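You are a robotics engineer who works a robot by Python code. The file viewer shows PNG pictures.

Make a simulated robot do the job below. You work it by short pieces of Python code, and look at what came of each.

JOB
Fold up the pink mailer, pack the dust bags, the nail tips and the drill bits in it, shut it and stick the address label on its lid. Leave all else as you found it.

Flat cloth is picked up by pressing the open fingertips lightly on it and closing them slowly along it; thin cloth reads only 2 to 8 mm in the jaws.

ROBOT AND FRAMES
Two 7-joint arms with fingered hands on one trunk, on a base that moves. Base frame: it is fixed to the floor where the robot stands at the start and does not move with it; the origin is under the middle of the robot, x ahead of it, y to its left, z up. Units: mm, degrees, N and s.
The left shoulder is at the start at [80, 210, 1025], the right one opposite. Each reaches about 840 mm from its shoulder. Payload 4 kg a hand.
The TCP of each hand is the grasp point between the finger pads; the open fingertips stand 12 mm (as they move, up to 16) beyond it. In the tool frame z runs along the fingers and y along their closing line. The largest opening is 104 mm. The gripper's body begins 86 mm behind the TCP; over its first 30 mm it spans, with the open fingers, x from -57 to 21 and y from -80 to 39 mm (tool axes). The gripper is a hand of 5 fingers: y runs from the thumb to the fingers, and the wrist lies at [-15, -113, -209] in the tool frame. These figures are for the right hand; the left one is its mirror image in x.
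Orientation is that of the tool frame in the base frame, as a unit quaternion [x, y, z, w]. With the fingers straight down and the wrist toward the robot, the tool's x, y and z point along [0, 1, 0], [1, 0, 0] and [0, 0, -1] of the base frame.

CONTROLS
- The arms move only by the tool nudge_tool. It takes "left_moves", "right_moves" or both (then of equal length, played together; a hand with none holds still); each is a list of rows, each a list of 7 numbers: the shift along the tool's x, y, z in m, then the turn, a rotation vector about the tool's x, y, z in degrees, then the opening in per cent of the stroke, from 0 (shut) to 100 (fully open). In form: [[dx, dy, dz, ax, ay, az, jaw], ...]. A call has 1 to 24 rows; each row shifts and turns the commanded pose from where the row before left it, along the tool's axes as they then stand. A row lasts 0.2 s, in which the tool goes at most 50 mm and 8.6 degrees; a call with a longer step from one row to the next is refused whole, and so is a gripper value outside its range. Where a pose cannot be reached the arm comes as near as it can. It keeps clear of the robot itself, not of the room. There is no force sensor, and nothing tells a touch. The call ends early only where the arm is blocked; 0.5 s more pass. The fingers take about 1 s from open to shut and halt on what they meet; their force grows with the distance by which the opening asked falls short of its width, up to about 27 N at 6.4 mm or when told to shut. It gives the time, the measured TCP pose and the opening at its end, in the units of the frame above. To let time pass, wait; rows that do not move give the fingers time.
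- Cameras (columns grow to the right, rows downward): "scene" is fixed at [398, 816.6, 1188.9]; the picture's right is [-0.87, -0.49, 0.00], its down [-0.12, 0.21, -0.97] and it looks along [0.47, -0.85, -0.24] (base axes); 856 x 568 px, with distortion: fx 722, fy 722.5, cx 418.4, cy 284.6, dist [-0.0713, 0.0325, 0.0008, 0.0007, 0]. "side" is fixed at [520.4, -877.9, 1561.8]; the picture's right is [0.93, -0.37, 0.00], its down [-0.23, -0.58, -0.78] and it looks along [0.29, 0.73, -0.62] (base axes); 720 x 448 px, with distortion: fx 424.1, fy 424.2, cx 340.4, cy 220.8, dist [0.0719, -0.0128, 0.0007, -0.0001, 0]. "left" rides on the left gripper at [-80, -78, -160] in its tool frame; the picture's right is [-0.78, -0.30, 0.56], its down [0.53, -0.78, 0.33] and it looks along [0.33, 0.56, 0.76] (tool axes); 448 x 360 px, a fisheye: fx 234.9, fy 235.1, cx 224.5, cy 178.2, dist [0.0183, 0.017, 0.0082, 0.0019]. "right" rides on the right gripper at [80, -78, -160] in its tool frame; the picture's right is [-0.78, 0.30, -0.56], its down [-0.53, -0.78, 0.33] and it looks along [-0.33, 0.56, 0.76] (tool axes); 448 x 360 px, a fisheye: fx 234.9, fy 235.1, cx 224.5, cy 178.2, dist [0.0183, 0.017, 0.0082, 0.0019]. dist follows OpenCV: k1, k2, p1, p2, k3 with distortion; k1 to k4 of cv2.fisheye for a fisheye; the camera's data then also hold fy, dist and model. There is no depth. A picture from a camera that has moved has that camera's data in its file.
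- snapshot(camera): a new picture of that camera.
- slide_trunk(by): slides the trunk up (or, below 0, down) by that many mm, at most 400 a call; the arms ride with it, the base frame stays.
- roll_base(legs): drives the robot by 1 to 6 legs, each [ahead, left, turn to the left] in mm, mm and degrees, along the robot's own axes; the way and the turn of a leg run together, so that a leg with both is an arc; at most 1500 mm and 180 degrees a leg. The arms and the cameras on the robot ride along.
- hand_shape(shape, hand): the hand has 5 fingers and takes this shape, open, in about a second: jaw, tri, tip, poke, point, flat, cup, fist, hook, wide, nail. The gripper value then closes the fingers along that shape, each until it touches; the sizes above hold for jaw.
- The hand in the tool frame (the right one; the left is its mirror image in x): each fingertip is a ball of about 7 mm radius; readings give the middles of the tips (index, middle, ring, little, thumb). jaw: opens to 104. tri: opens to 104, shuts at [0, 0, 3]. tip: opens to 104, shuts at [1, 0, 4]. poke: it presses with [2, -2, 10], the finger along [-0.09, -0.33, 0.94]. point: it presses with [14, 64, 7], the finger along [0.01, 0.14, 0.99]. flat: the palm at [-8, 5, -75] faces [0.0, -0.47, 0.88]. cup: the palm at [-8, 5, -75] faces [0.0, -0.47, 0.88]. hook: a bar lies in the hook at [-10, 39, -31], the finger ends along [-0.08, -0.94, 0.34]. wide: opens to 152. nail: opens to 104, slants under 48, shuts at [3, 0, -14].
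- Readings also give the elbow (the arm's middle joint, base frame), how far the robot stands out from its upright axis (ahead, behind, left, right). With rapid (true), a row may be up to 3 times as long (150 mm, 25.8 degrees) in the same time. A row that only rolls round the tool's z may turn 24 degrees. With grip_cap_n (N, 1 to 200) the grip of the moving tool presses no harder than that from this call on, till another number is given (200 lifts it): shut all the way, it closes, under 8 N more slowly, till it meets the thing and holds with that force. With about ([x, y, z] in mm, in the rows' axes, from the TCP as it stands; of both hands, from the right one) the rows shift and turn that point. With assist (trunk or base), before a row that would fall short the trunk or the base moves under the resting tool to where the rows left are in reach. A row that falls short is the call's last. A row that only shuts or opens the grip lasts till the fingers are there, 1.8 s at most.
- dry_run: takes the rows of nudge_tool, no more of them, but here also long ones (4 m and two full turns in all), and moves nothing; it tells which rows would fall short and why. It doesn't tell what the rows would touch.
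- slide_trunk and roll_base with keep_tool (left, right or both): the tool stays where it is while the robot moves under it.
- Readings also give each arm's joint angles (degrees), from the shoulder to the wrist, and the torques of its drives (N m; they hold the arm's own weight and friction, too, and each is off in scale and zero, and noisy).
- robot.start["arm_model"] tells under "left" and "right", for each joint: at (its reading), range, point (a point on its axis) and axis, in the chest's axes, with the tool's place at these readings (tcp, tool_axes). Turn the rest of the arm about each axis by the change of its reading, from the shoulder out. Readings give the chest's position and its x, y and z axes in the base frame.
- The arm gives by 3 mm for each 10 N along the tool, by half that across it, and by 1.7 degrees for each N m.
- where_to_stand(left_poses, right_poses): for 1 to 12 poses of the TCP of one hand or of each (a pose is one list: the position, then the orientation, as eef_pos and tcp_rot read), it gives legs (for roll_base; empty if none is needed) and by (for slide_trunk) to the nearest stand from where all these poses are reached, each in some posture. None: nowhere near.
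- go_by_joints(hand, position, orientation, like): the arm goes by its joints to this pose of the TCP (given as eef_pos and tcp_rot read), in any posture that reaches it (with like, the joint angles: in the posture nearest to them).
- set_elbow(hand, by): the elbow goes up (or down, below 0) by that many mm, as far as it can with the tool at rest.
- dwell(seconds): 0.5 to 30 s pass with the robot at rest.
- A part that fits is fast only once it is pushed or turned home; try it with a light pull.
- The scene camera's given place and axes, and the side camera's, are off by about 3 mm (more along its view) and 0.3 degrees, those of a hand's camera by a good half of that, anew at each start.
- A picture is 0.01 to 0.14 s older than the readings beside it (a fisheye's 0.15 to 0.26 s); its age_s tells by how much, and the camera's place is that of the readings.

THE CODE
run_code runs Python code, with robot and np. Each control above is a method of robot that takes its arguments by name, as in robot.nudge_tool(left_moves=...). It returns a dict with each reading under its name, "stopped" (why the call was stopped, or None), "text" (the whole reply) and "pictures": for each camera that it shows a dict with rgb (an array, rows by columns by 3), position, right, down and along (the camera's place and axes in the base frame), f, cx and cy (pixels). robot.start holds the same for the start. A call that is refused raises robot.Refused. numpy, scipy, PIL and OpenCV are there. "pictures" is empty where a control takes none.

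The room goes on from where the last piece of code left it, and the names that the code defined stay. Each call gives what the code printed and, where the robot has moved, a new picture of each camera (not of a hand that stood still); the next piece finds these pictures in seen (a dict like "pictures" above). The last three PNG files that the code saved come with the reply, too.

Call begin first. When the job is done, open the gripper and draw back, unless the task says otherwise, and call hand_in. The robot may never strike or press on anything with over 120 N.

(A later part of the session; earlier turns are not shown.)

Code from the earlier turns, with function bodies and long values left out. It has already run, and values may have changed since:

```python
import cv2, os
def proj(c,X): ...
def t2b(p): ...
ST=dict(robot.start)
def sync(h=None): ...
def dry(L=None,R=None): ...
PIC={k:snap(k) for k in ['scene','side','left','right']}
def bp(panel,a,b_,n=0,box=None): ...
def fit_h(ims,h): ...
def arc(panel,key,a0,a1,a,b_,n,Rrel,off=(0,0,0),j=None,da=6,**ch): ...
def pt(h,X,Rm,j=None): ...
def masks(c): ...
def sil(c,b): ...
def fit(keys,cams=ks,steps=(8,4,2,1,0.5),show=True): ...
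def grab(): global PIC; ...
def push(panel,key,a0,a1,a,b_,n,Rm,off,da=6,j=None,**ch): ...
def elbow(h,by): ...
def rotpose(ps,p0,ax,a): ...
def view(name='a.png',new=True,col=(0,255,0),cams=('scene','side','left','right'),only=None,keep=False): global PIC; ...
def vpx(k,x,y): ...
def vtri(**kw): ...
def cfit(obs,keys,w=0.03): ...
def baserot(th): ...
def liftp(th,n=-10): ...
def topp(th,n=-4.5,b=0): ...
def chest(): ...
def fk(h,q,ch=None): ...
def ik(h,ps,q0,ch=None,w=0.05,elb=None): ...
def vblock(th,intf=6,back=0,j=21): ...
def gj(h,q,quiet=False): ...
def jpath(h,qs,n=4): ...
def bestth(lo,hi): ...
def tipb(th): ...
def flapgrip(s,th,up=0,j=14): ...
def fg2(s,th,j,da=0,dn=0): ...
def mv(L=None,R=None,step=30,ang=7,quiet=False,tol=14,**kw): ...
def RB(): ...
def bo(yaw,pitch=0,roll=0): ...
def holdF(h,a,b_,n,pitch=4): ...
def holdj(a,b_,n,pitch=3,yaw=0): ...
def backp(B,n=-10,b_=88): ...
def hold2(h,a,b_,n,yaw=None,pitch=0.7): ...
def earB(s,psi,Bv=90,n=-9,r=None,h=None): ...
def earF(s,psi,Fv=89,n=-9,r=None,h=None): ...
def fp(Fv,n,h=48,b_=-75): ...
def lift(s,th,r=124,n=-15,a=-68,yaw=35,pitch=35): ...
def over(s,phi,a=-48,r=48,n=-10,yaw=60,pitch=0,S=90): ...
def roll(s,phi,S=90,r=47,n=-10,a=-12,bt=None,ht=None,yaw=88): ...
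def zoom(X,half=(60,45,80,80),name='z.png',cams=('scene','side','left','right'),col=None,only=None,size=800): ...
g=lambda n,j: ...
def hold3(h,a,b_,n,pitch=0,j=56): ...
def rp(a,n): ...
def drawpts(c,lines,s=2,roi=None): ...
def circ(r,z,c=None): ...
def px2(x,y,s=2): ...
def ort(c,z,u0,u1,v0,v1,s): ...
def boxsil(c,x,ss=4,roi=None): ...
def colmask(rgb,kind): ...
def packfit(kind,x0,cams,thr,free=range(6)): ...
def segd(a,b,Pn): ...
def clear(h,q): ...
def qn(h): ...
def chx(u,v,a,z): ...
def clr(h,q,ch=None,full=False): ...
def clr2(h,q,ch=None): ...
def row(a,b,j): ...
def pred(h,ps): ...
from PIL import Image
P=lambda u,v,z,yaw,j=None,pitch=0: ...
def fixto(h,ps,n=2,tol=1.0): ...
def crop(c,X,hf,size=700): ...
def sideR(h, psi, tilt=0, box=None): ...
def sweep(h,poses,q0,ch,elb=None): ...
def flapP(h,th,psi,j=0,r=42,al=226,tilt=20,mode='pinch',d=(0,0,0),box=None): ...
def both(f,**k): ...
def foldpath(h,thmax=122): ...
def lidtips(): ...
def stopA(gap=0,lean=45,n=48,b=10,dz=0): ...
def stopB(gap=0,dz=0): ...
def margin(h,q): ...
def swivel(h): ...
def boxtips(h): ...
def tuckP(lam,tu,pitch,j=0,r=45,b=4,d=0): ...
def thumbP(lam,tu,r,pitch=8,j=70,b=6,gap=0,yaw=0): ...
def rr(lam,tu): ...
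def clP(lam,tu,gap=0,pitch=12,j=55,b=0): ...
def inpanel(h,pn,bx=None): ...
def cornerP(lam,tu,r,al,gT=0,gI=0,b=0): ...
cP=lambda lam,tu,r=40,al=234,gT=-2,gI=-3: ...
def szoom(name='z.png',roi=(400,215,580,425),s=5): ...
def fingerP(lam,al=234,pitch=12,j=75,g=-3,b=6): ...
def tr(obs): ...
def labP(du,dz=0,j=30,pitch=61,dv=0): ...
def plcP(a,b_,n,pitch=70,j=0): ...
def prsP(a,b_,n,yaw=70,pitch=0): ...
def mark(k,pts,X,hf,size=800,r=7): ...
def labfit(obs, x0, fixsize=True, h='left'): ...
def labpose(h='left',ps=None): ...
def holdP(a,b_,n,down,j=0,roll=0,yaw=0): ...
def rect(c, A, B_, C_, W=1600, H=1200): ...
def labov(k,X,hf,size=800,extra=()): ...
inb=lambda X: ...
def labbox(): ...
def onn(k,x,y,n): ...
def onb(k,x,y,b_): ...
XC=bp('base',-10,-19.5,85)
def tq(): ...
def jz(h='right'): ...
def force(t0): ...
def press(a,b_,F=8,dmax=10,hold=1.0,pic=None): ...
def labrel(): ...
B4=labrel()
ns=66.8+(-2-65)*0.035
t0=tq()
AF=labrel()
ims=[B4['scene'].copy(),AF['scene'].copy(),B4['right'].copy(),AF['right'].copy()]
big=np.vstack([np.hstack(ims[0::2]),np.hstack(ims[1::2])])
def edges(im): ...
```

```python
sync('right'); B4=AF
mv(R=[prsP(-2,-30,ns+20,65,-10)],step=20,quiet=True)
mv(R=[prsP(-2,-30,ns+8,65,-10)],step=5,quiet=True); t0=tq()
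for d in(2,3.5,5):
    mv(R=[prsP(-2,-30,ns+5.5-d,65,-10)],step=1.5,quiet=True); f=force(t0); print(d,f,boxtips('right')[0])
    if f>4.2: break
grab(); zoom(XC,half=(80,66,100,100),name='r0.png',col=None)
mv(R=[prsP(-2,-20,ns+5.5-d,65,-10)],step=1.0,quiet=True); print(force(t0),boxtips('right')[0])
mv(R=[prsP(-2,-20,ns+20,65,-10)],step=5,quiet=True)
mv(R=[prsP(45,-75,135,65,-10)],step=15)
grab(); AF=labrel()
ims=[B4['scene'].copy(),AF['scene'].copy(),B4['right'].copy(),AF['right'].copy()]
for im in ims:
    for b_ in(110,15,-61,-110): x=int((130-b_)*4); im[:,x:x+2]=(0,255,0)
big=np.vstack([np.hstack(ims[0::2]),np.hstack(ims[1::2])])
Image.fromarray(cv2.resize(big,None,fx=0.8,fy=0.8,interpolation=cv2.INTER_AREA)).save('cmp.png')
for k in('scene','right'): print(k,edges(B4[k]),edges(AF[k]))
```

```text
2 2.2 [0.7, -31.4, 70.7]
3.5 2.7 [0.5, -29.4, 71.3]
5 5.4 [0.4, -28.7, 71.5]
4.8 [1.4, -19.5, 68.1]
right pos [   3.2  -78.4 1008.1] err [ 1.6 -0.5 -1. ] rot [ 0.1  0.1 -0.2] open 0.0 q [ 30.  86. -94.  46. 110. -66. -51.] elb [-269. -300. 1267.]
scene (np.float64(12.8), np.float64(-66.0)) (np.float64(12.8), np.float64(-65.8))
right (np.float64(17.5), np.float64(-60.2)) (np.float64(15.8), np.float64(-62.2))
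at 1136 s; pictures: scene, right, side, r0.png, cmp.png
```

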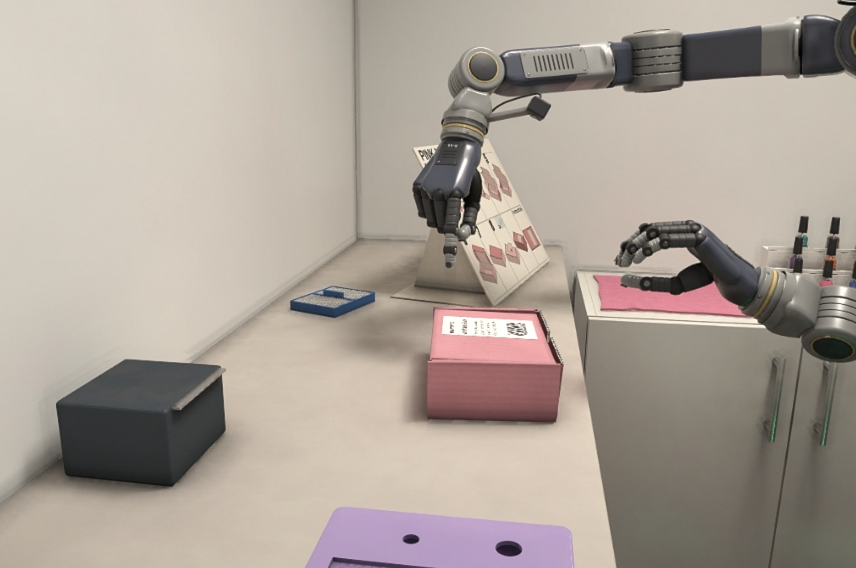

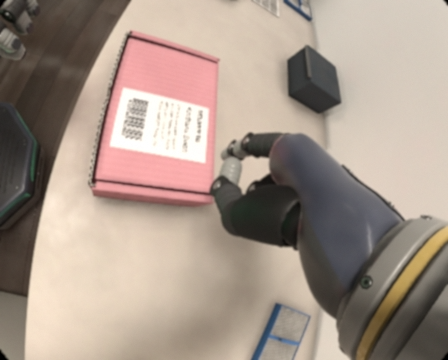

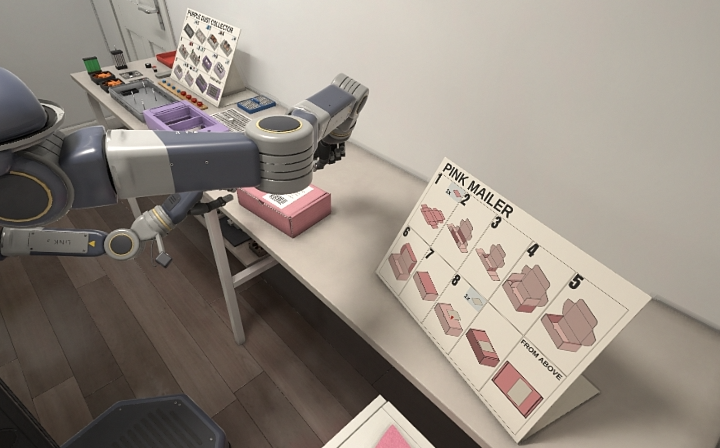

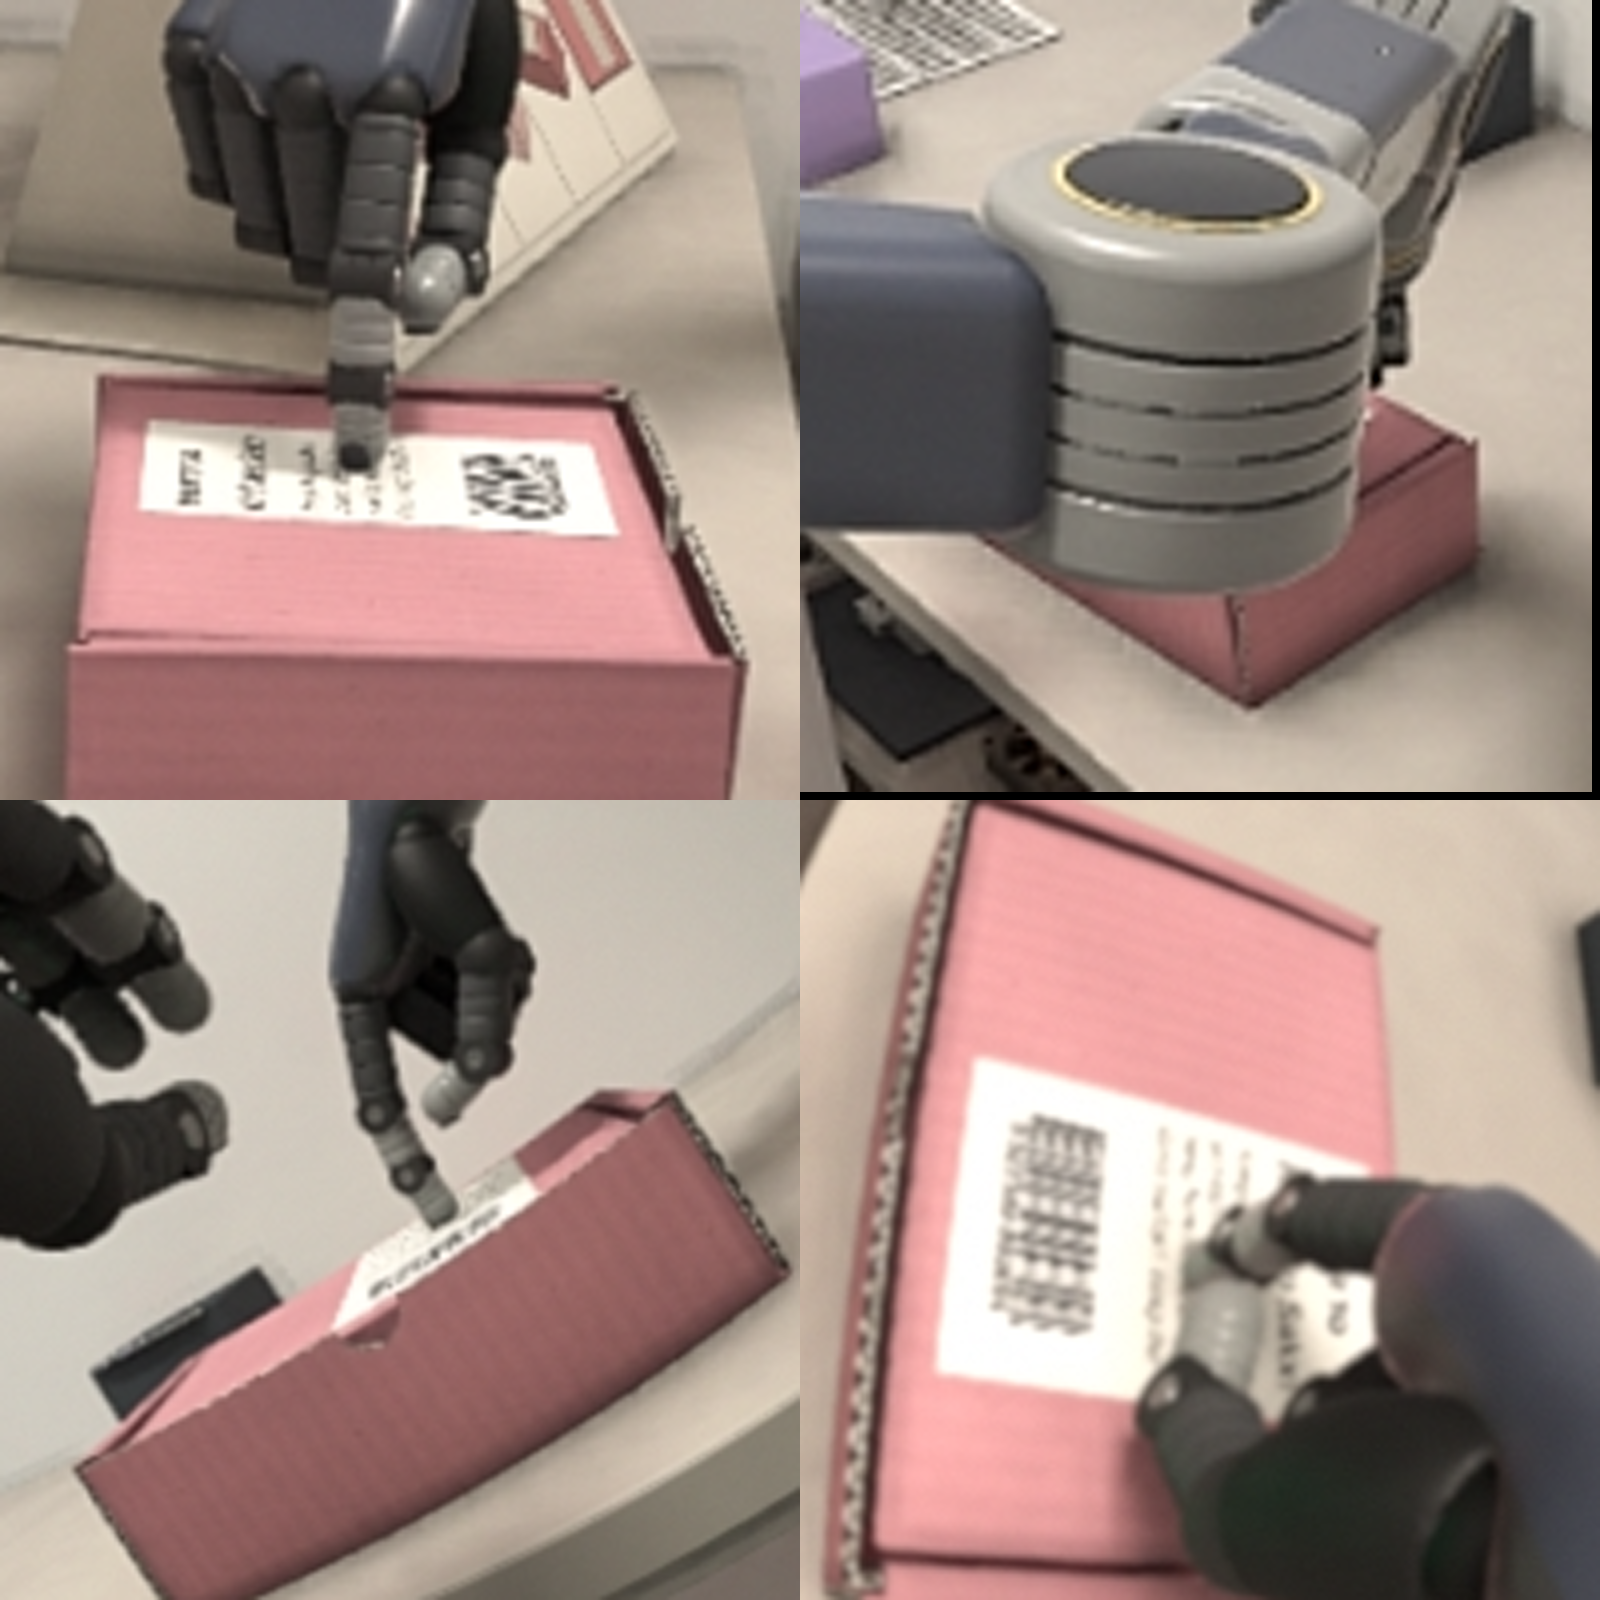

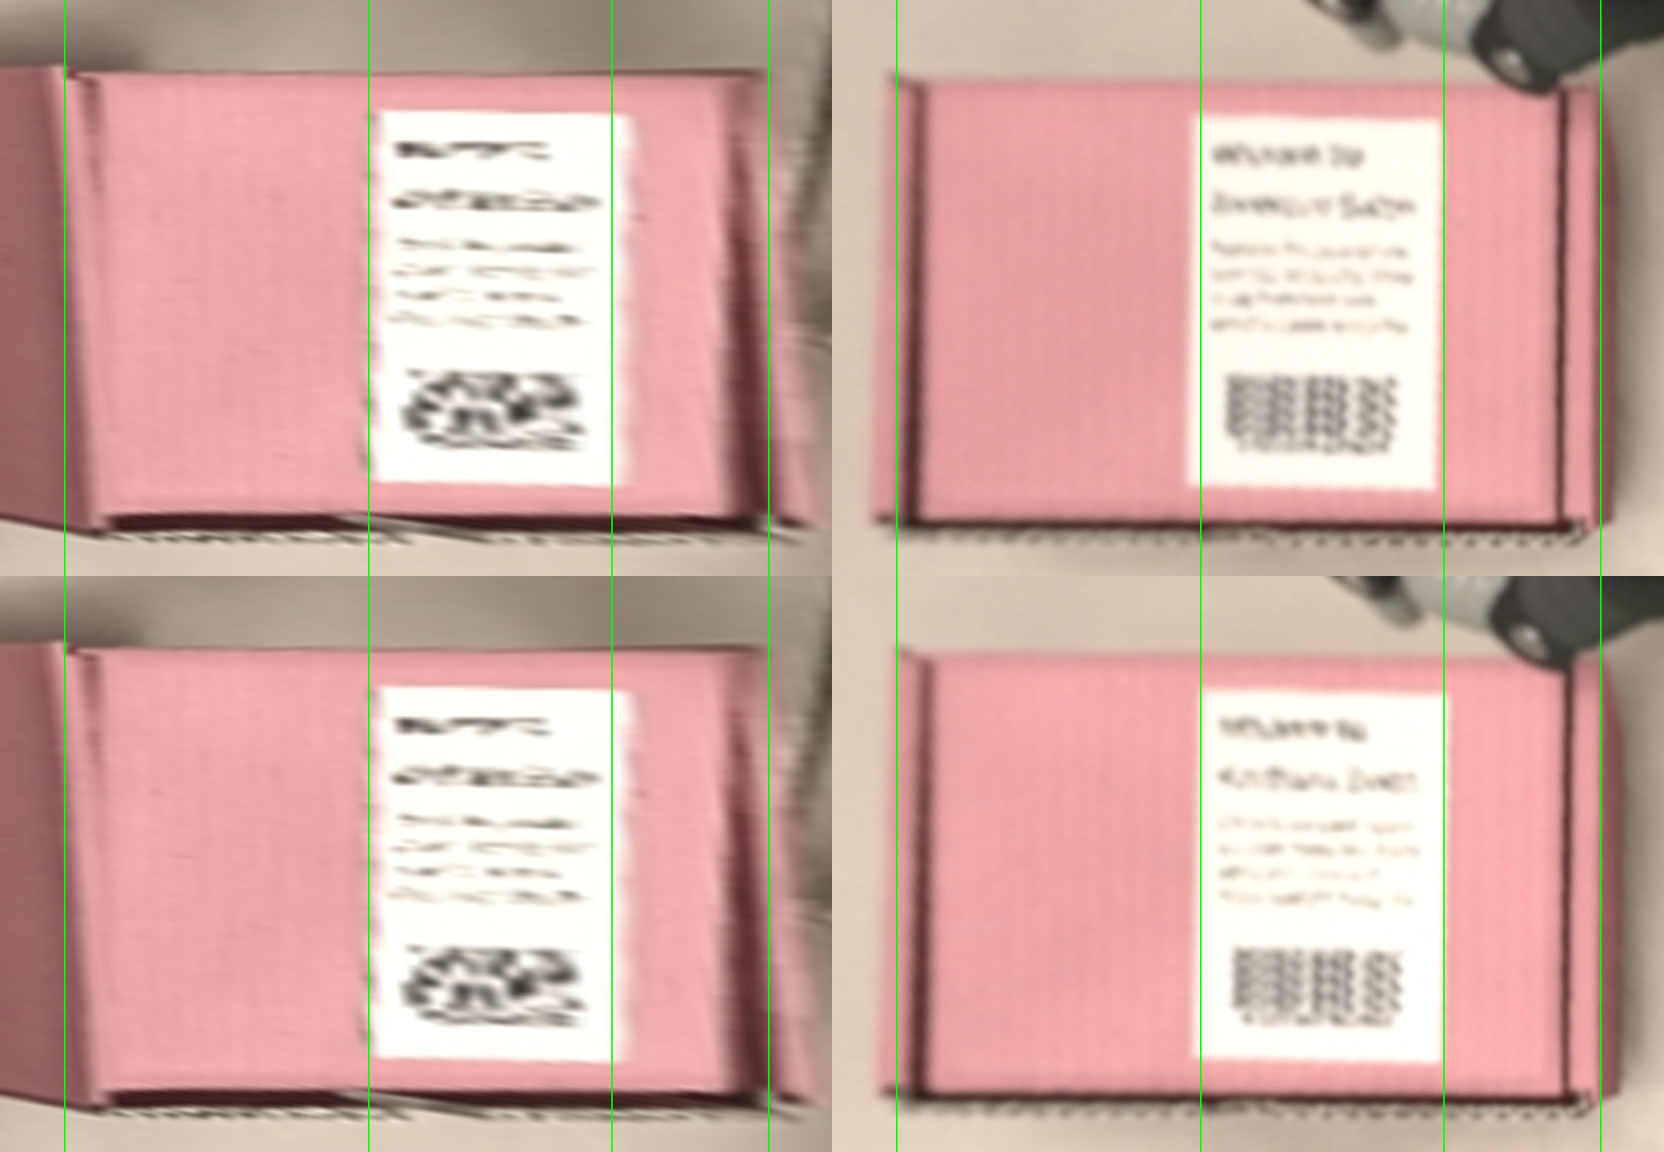

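```python
sync('right'); B4=AF
PP=22
dry(R=[prsP(-2,-30,ns+45,65,PP),prsP(-2,-30,ns,65,PP)])
mv(R=[prsP(-2,-30,ns+45,65,PP)],step=20,ang=5); sync('right'); print(clr2('right',qn('right')))
mv(R=[prsP(-2,-30,ns+12,65,PP)],step=6,quiet=True); print(boxtips('right'))
grab(); zoom(XC,half=(80,66,100,100),name='r0.png',col=None)
```

```text
every row is in reach
right fingertips at the last pose, as now bent (base frame): [[737.0, 21.0, 928.0], [762.0, -64.0, 955.0], [778.0, -67.0, 960.0], [790.0, -69.0, 963.0], [734.0, -18.0, 941.0]]
right pos [-47.8 -37.5 949.7] err [ 1.5 -1.9  0.2] rot [ 0.1 -0.3 -0.4] open 0.0 q [ 49.  60. -85.  64. 116. -48. -72.] elb [-356. -356. 1136.]
(137, 'wrist', 348, 'hand', [-358.0, -359.0, 1136.0])
[[-3.2, -28.6, 78.3], [-18.9, -118.2, 104.9], [-5.6, -126.0, 110.3], [4.3, -134.7, 113.6], [-22.9, -63.6, 92.2]]
at 1140 s; pictures: scene, right, side, r0.png
```

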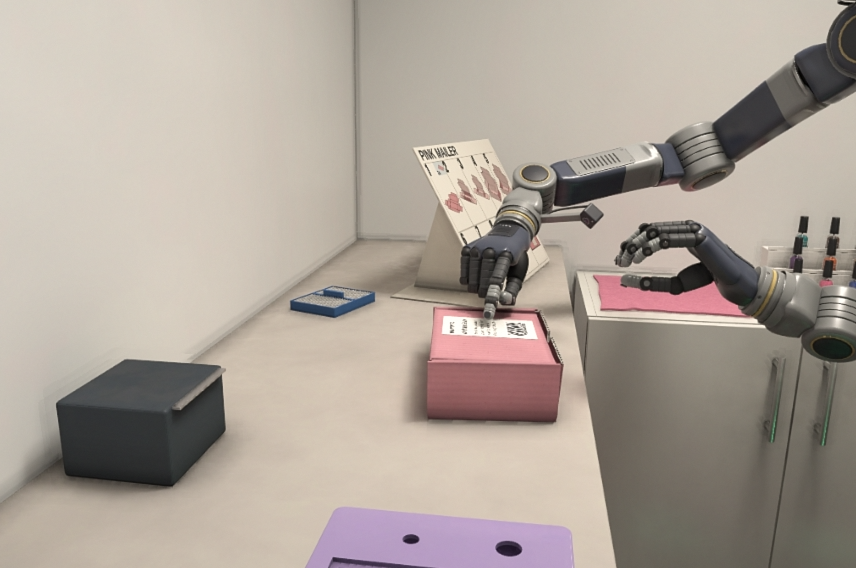

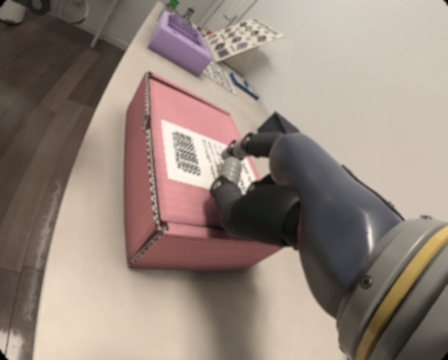

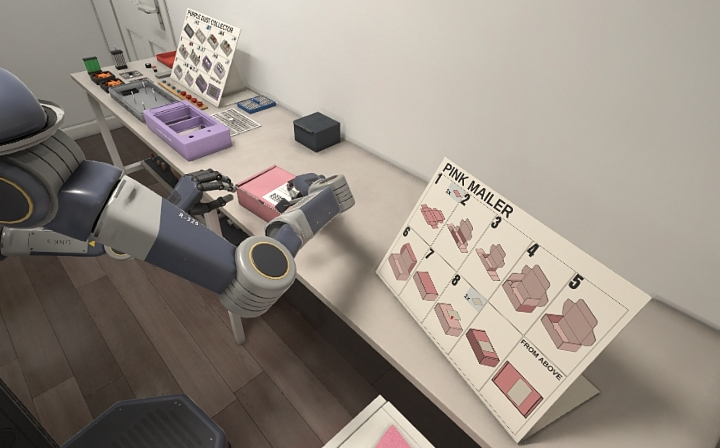

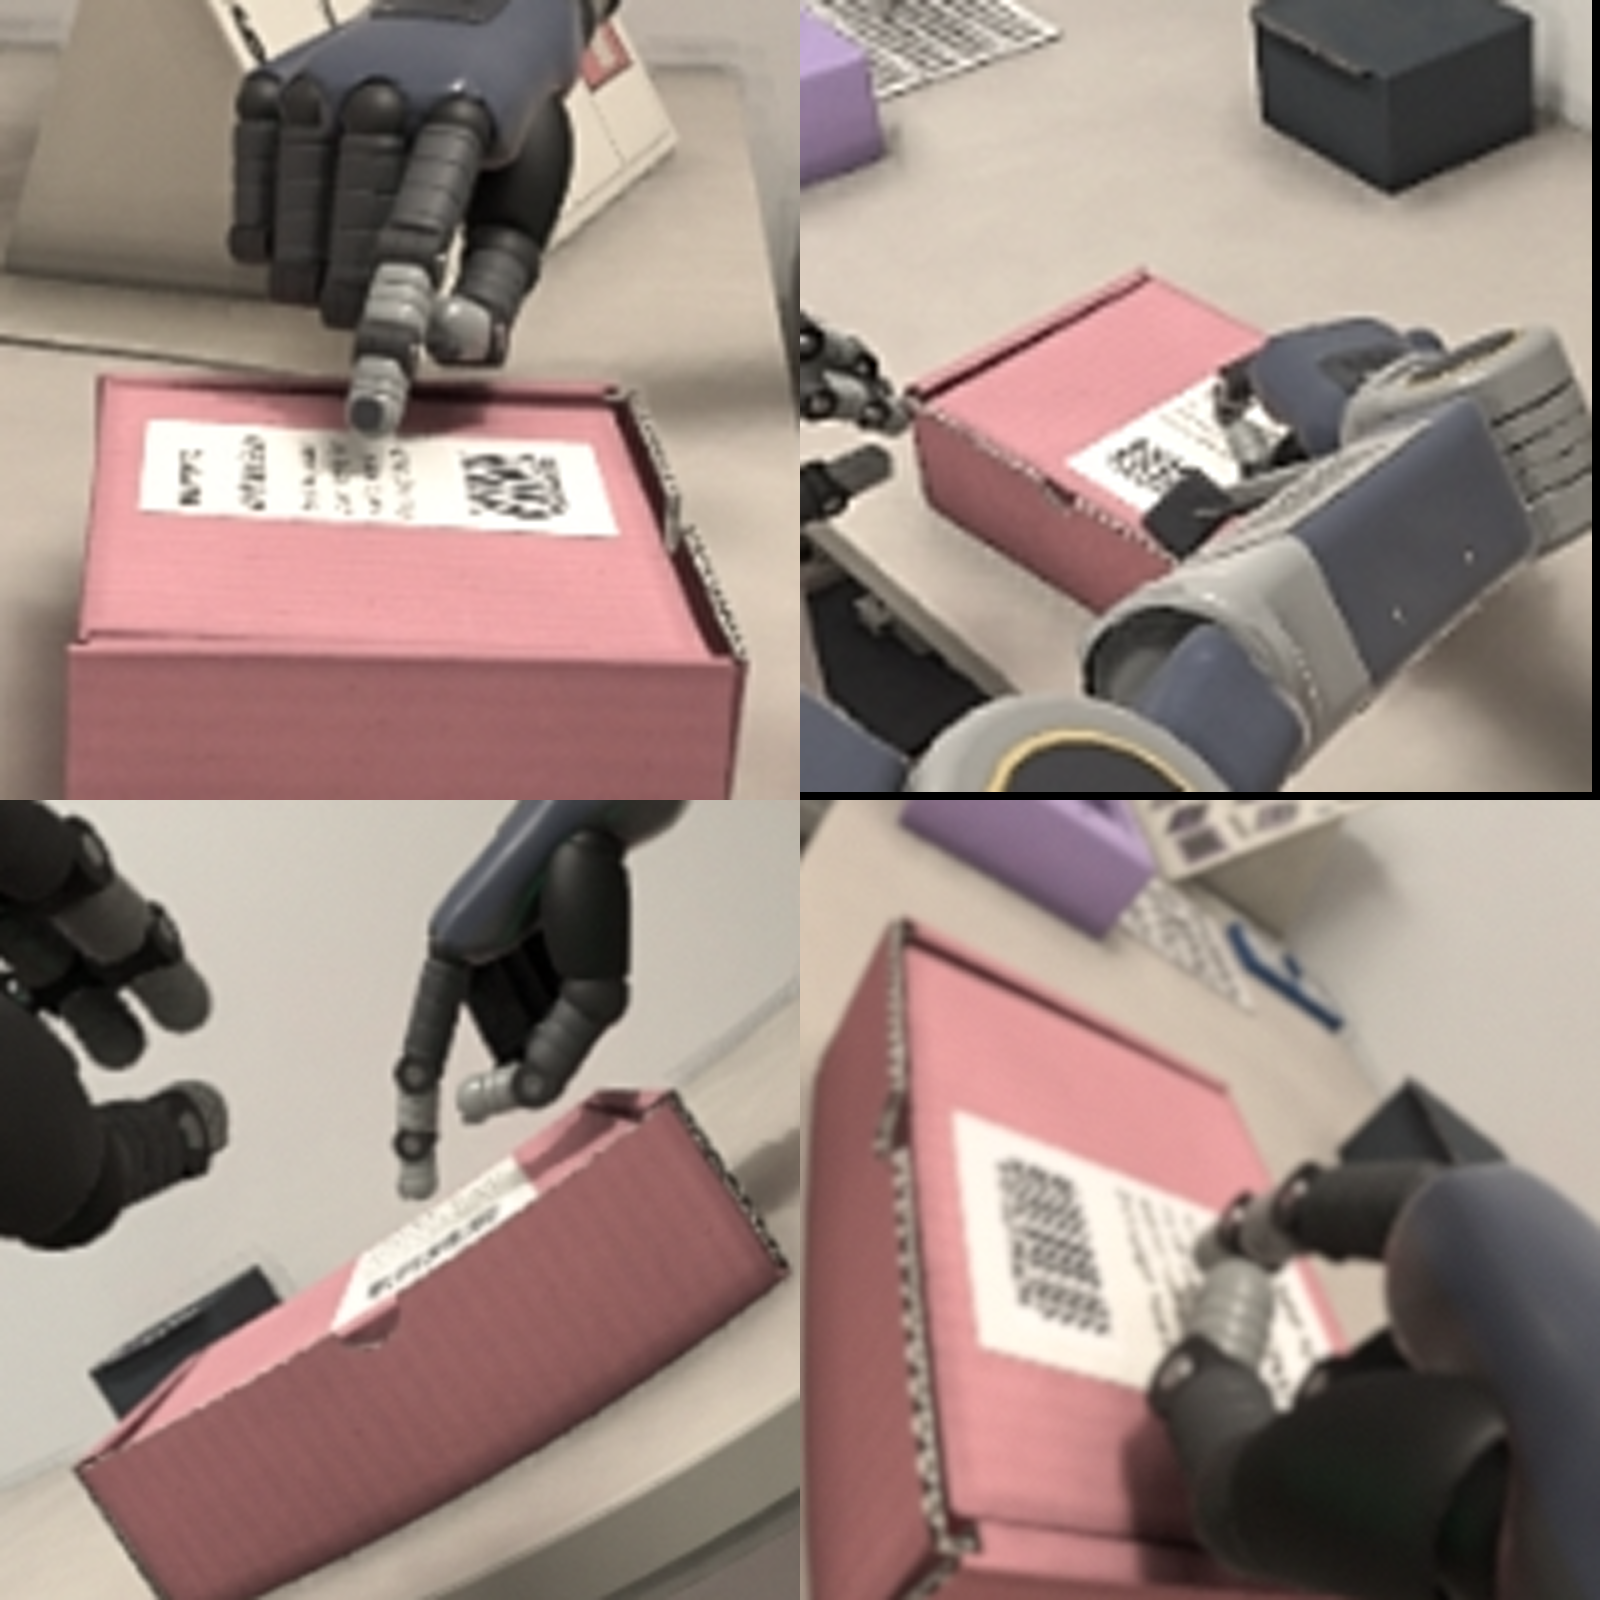

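```python
mv(R=[prsP(-2,-30,ns+7.5,65,PP)],step=3,quiet=True); t0=tq()
for d in(1.5,3,4.5,6):
    mv(R=[prsP(-2,-30,ns+5.5-d,65,PP)],step=1.5,quiet=True); f=force(t0); print(d,f,boxtips('right')[0],ST['right_fingertips'][0])
    if f>2.8: break
mv(R=[prsP(-2,-23,ns+5.5-d,65,PP)],step=0.8,quiet=True); print(force(t0),boxtips('right')[0],ST['right_fingertips'][0])
mv(R=[prsP(-2,-23,ns+30,65,PP)],step=5,quiet=True)
mv(R=[prsP(45,-75,135,65,-10)],step=15,ang=5)
grab(); AF=labrel()
ims=[B4['scene'].copy(),AF['scene'].copy(),B4['right'].copy(),AF['right'].copy()]
for im in ims:
    for b_ in(110,15,-61,-110): x=int((130-b_)*4); im[:,x:x+2]=(0,255,0)
big=np.vstack([np.hstack(ims[0::2]),np.hstack(ims[1::2])])
Image.fromarray(cv2.resize(big,None,fx=0.8,fy=0.8,interpolation=cv2.INTER_AREA)).save('cmp.png')
for k in('scene','right'): print(k,edges(B4[k]),edges(AF[k]))
```

```text
1.5 0.0 [-3.2, -27.6, 69.1] [14.1, 62.8, 0.7]
3 0.5 [-3.9, -28.2, 70.0] [13.6, 63.4, -0.6]
4.5 2.0 [-2.0, -27.8, 67.7] [13.6, 63.4, -0.6]
6 3.1 [-4.3, -27.5, 68.1] [14.2, 64.1, -0.5]
4.4 [-2.2, -24.2, 69.3] [12.6, 62.4, 0.1]
right pos [   0.6  -77.1 1009.4] err [-0.9  0.7  0.3] rot [ 0.1 -0.1  0.2] open 96.1 q [ 30.  85. -92.  46. 108. -67. -51.] elb [-267. -299. 1262.]
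scene (np.float64(12.8), np.float64(-65.8)) (np.float64(13.0), np.float64(-63.8))
right (np.float64(15.8), np.float64(-62.2)) (np.float64(17.0), np.float64(-61.0))
at 1148 s; pictures: scene, right, side, cmp.png
```

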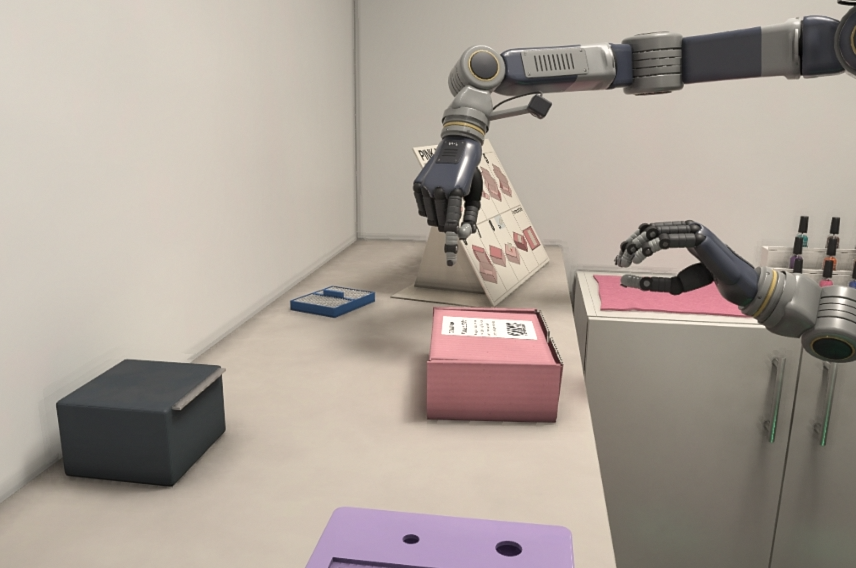

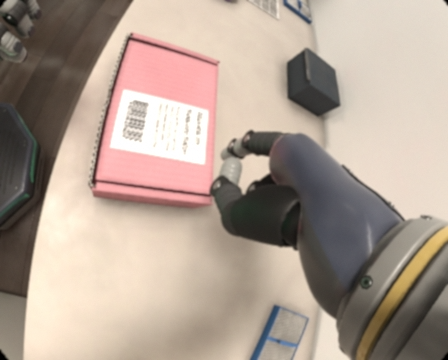

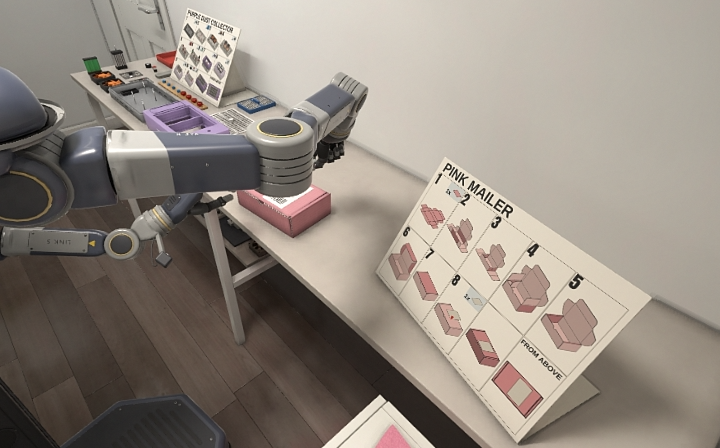

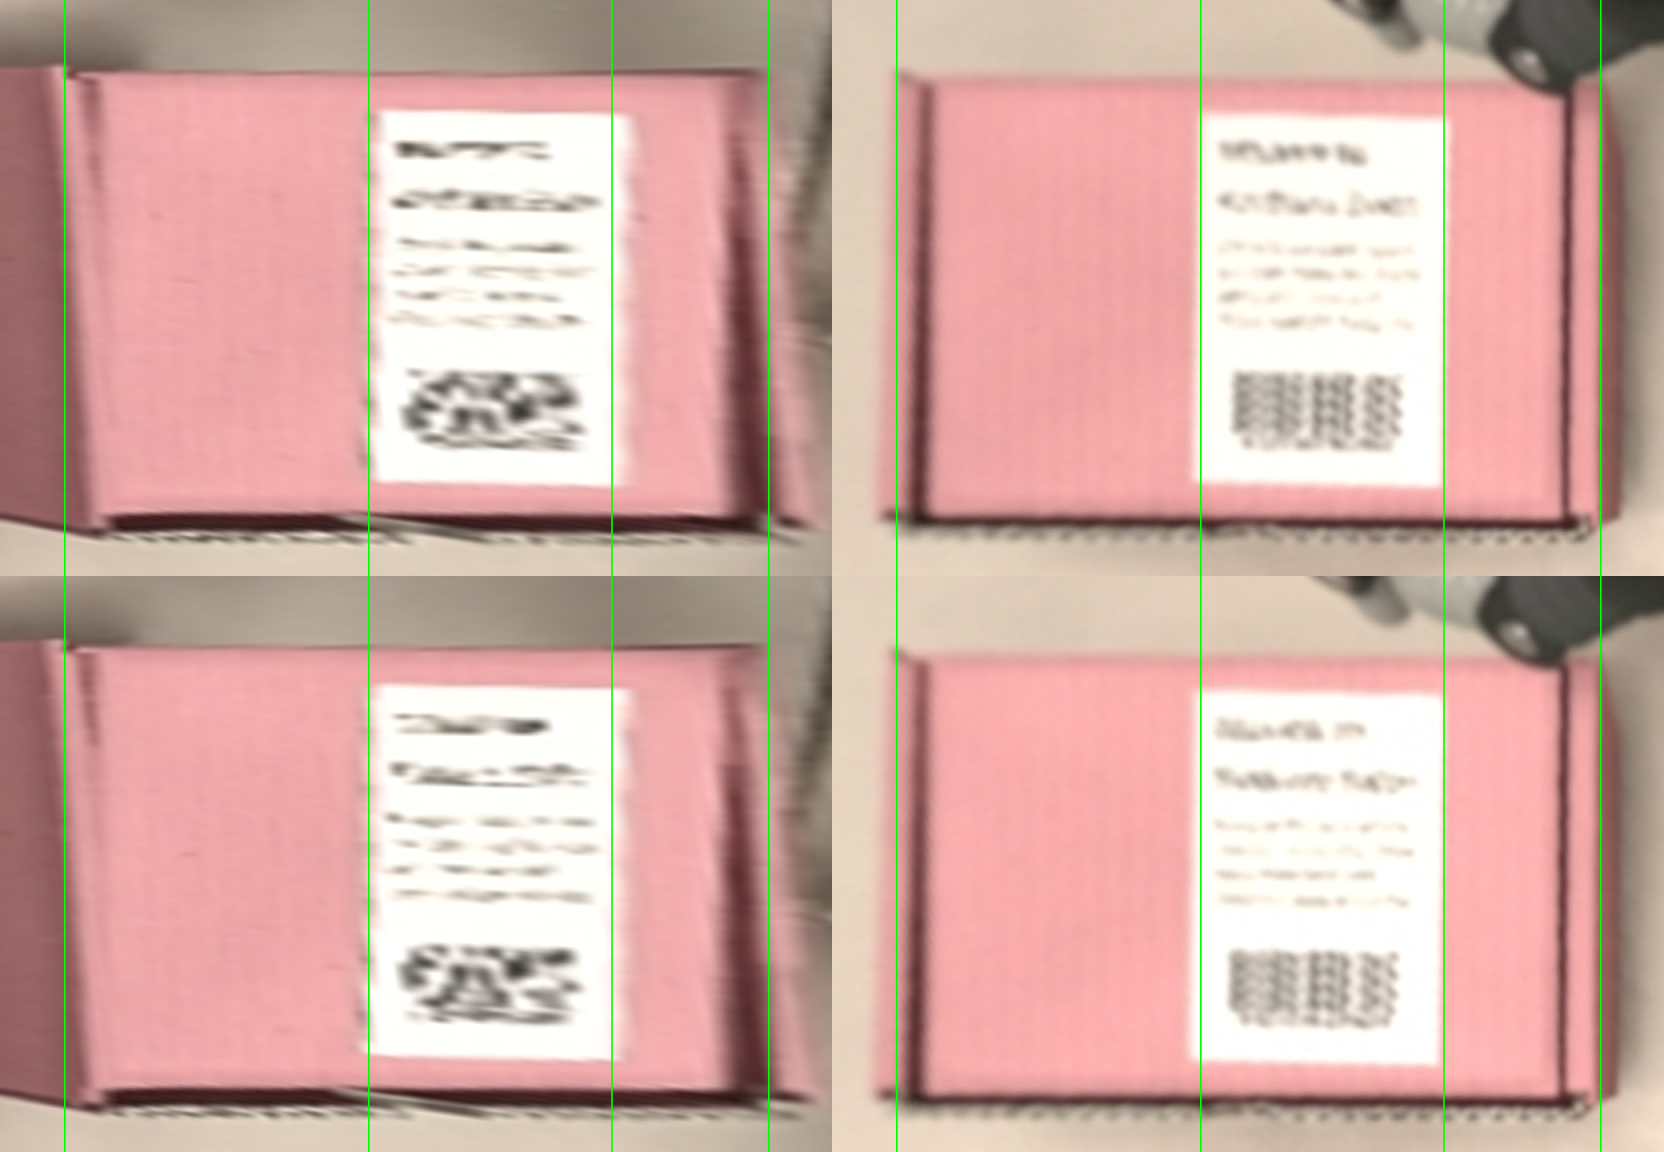

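```python
sync('right'); B4=AF
press(-2,-23,F=13,dmax=14,hold=2.0,pic='r0.png')
mv(R=[prsP(-2,-34,ns+45,65,PP)],step=20,ang=5,quiet=True); sync('right')
mv(R=[prsP(-2,-34,ns+7.5,65,PP)],step=6,quiet=True); t0=tq()
for d in(1.5,3,4.5,6):
    mv(R=[prsP(-2,-34,ns+5.5-d,65,PP)],step=1.5,quiet=True); f=force(t0); print(d,f,boxtips('right')[0],ST['right_fingertips'][0])
    if f>2.5: break
mv(R=[prsP(-2,-18,ns+5.5-d,65,PP)],step=1.0,quiet=True); print(force(t0),boxtips('right')[0],ST['right_fingertips'][0])
mv(R=[prsP(-2,-18,ns+30,65,PP)],step=5,quiet=True)
mv(R=[prsP(45,-75,135,65,-10)],step=15,ang=5)
grab(); AF=labrel()
ims=[B4['scene'].copy(),AF['scene'].copy(),B4['right'].copy(),AF['right'].copy()]
for im in ims:
    for b_ in(110,15,-61,-110): x=int((130-b_)*4); im[:,x:x+2]=(0,255,0)
big=np.vstack([np.hstack(ims[0::2]),np.hstack(ims[1::2])])
Image.fromarray(cv2.resize(big,None,fx=0.8,fy=0.8,interpolation=cv2.INTER_AREA)).save('cmp.png')
for k in('scene','right'): print(k,edges(B4[k]),edges(AF[k]))
```

```text
(-2, -23) [0.9, -19.4, 70.6] [(2.0, 3.0, 69.8), (3.5, 4.4, 70.0), (5.0, 6.6, 69.9), (6.5, 9.6, 68.6), (8.0, 9.7, 70.4), (9.5, 12.2, 69.2), (11.0, 13.4, 69.4)]
1.5 0.6 [-1.5, -34.2, 69.7] [13.5, 62.6, -1.0]
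3 2.6 [-1.3, -33.3, 68.9] [13.6, 63.7, 0.1]
1.3 [-2.3, -19.5, 68.5] [13.5, 63.0, 0.6]
right pos [   1.6  -77.9 1009. ] err [ 0.1 -0.1 -0.1] rot [ 0.1  0.1 -0. ] open 96.0 q [ 30.  85. -93.  46. 109. -66. -51.] elb [-272. -301. 1267.]
scene (np.float64(13.0), np.float64(-63.8)) (np.float64(14.8), np.float64(-63.0))
right (np.float64(17.0), np.float64(-61.0)) (np.float64(17.8), np.float64(-59.5))
at 1170 s; pictures: scene, side, r0.png, cmp.png
```

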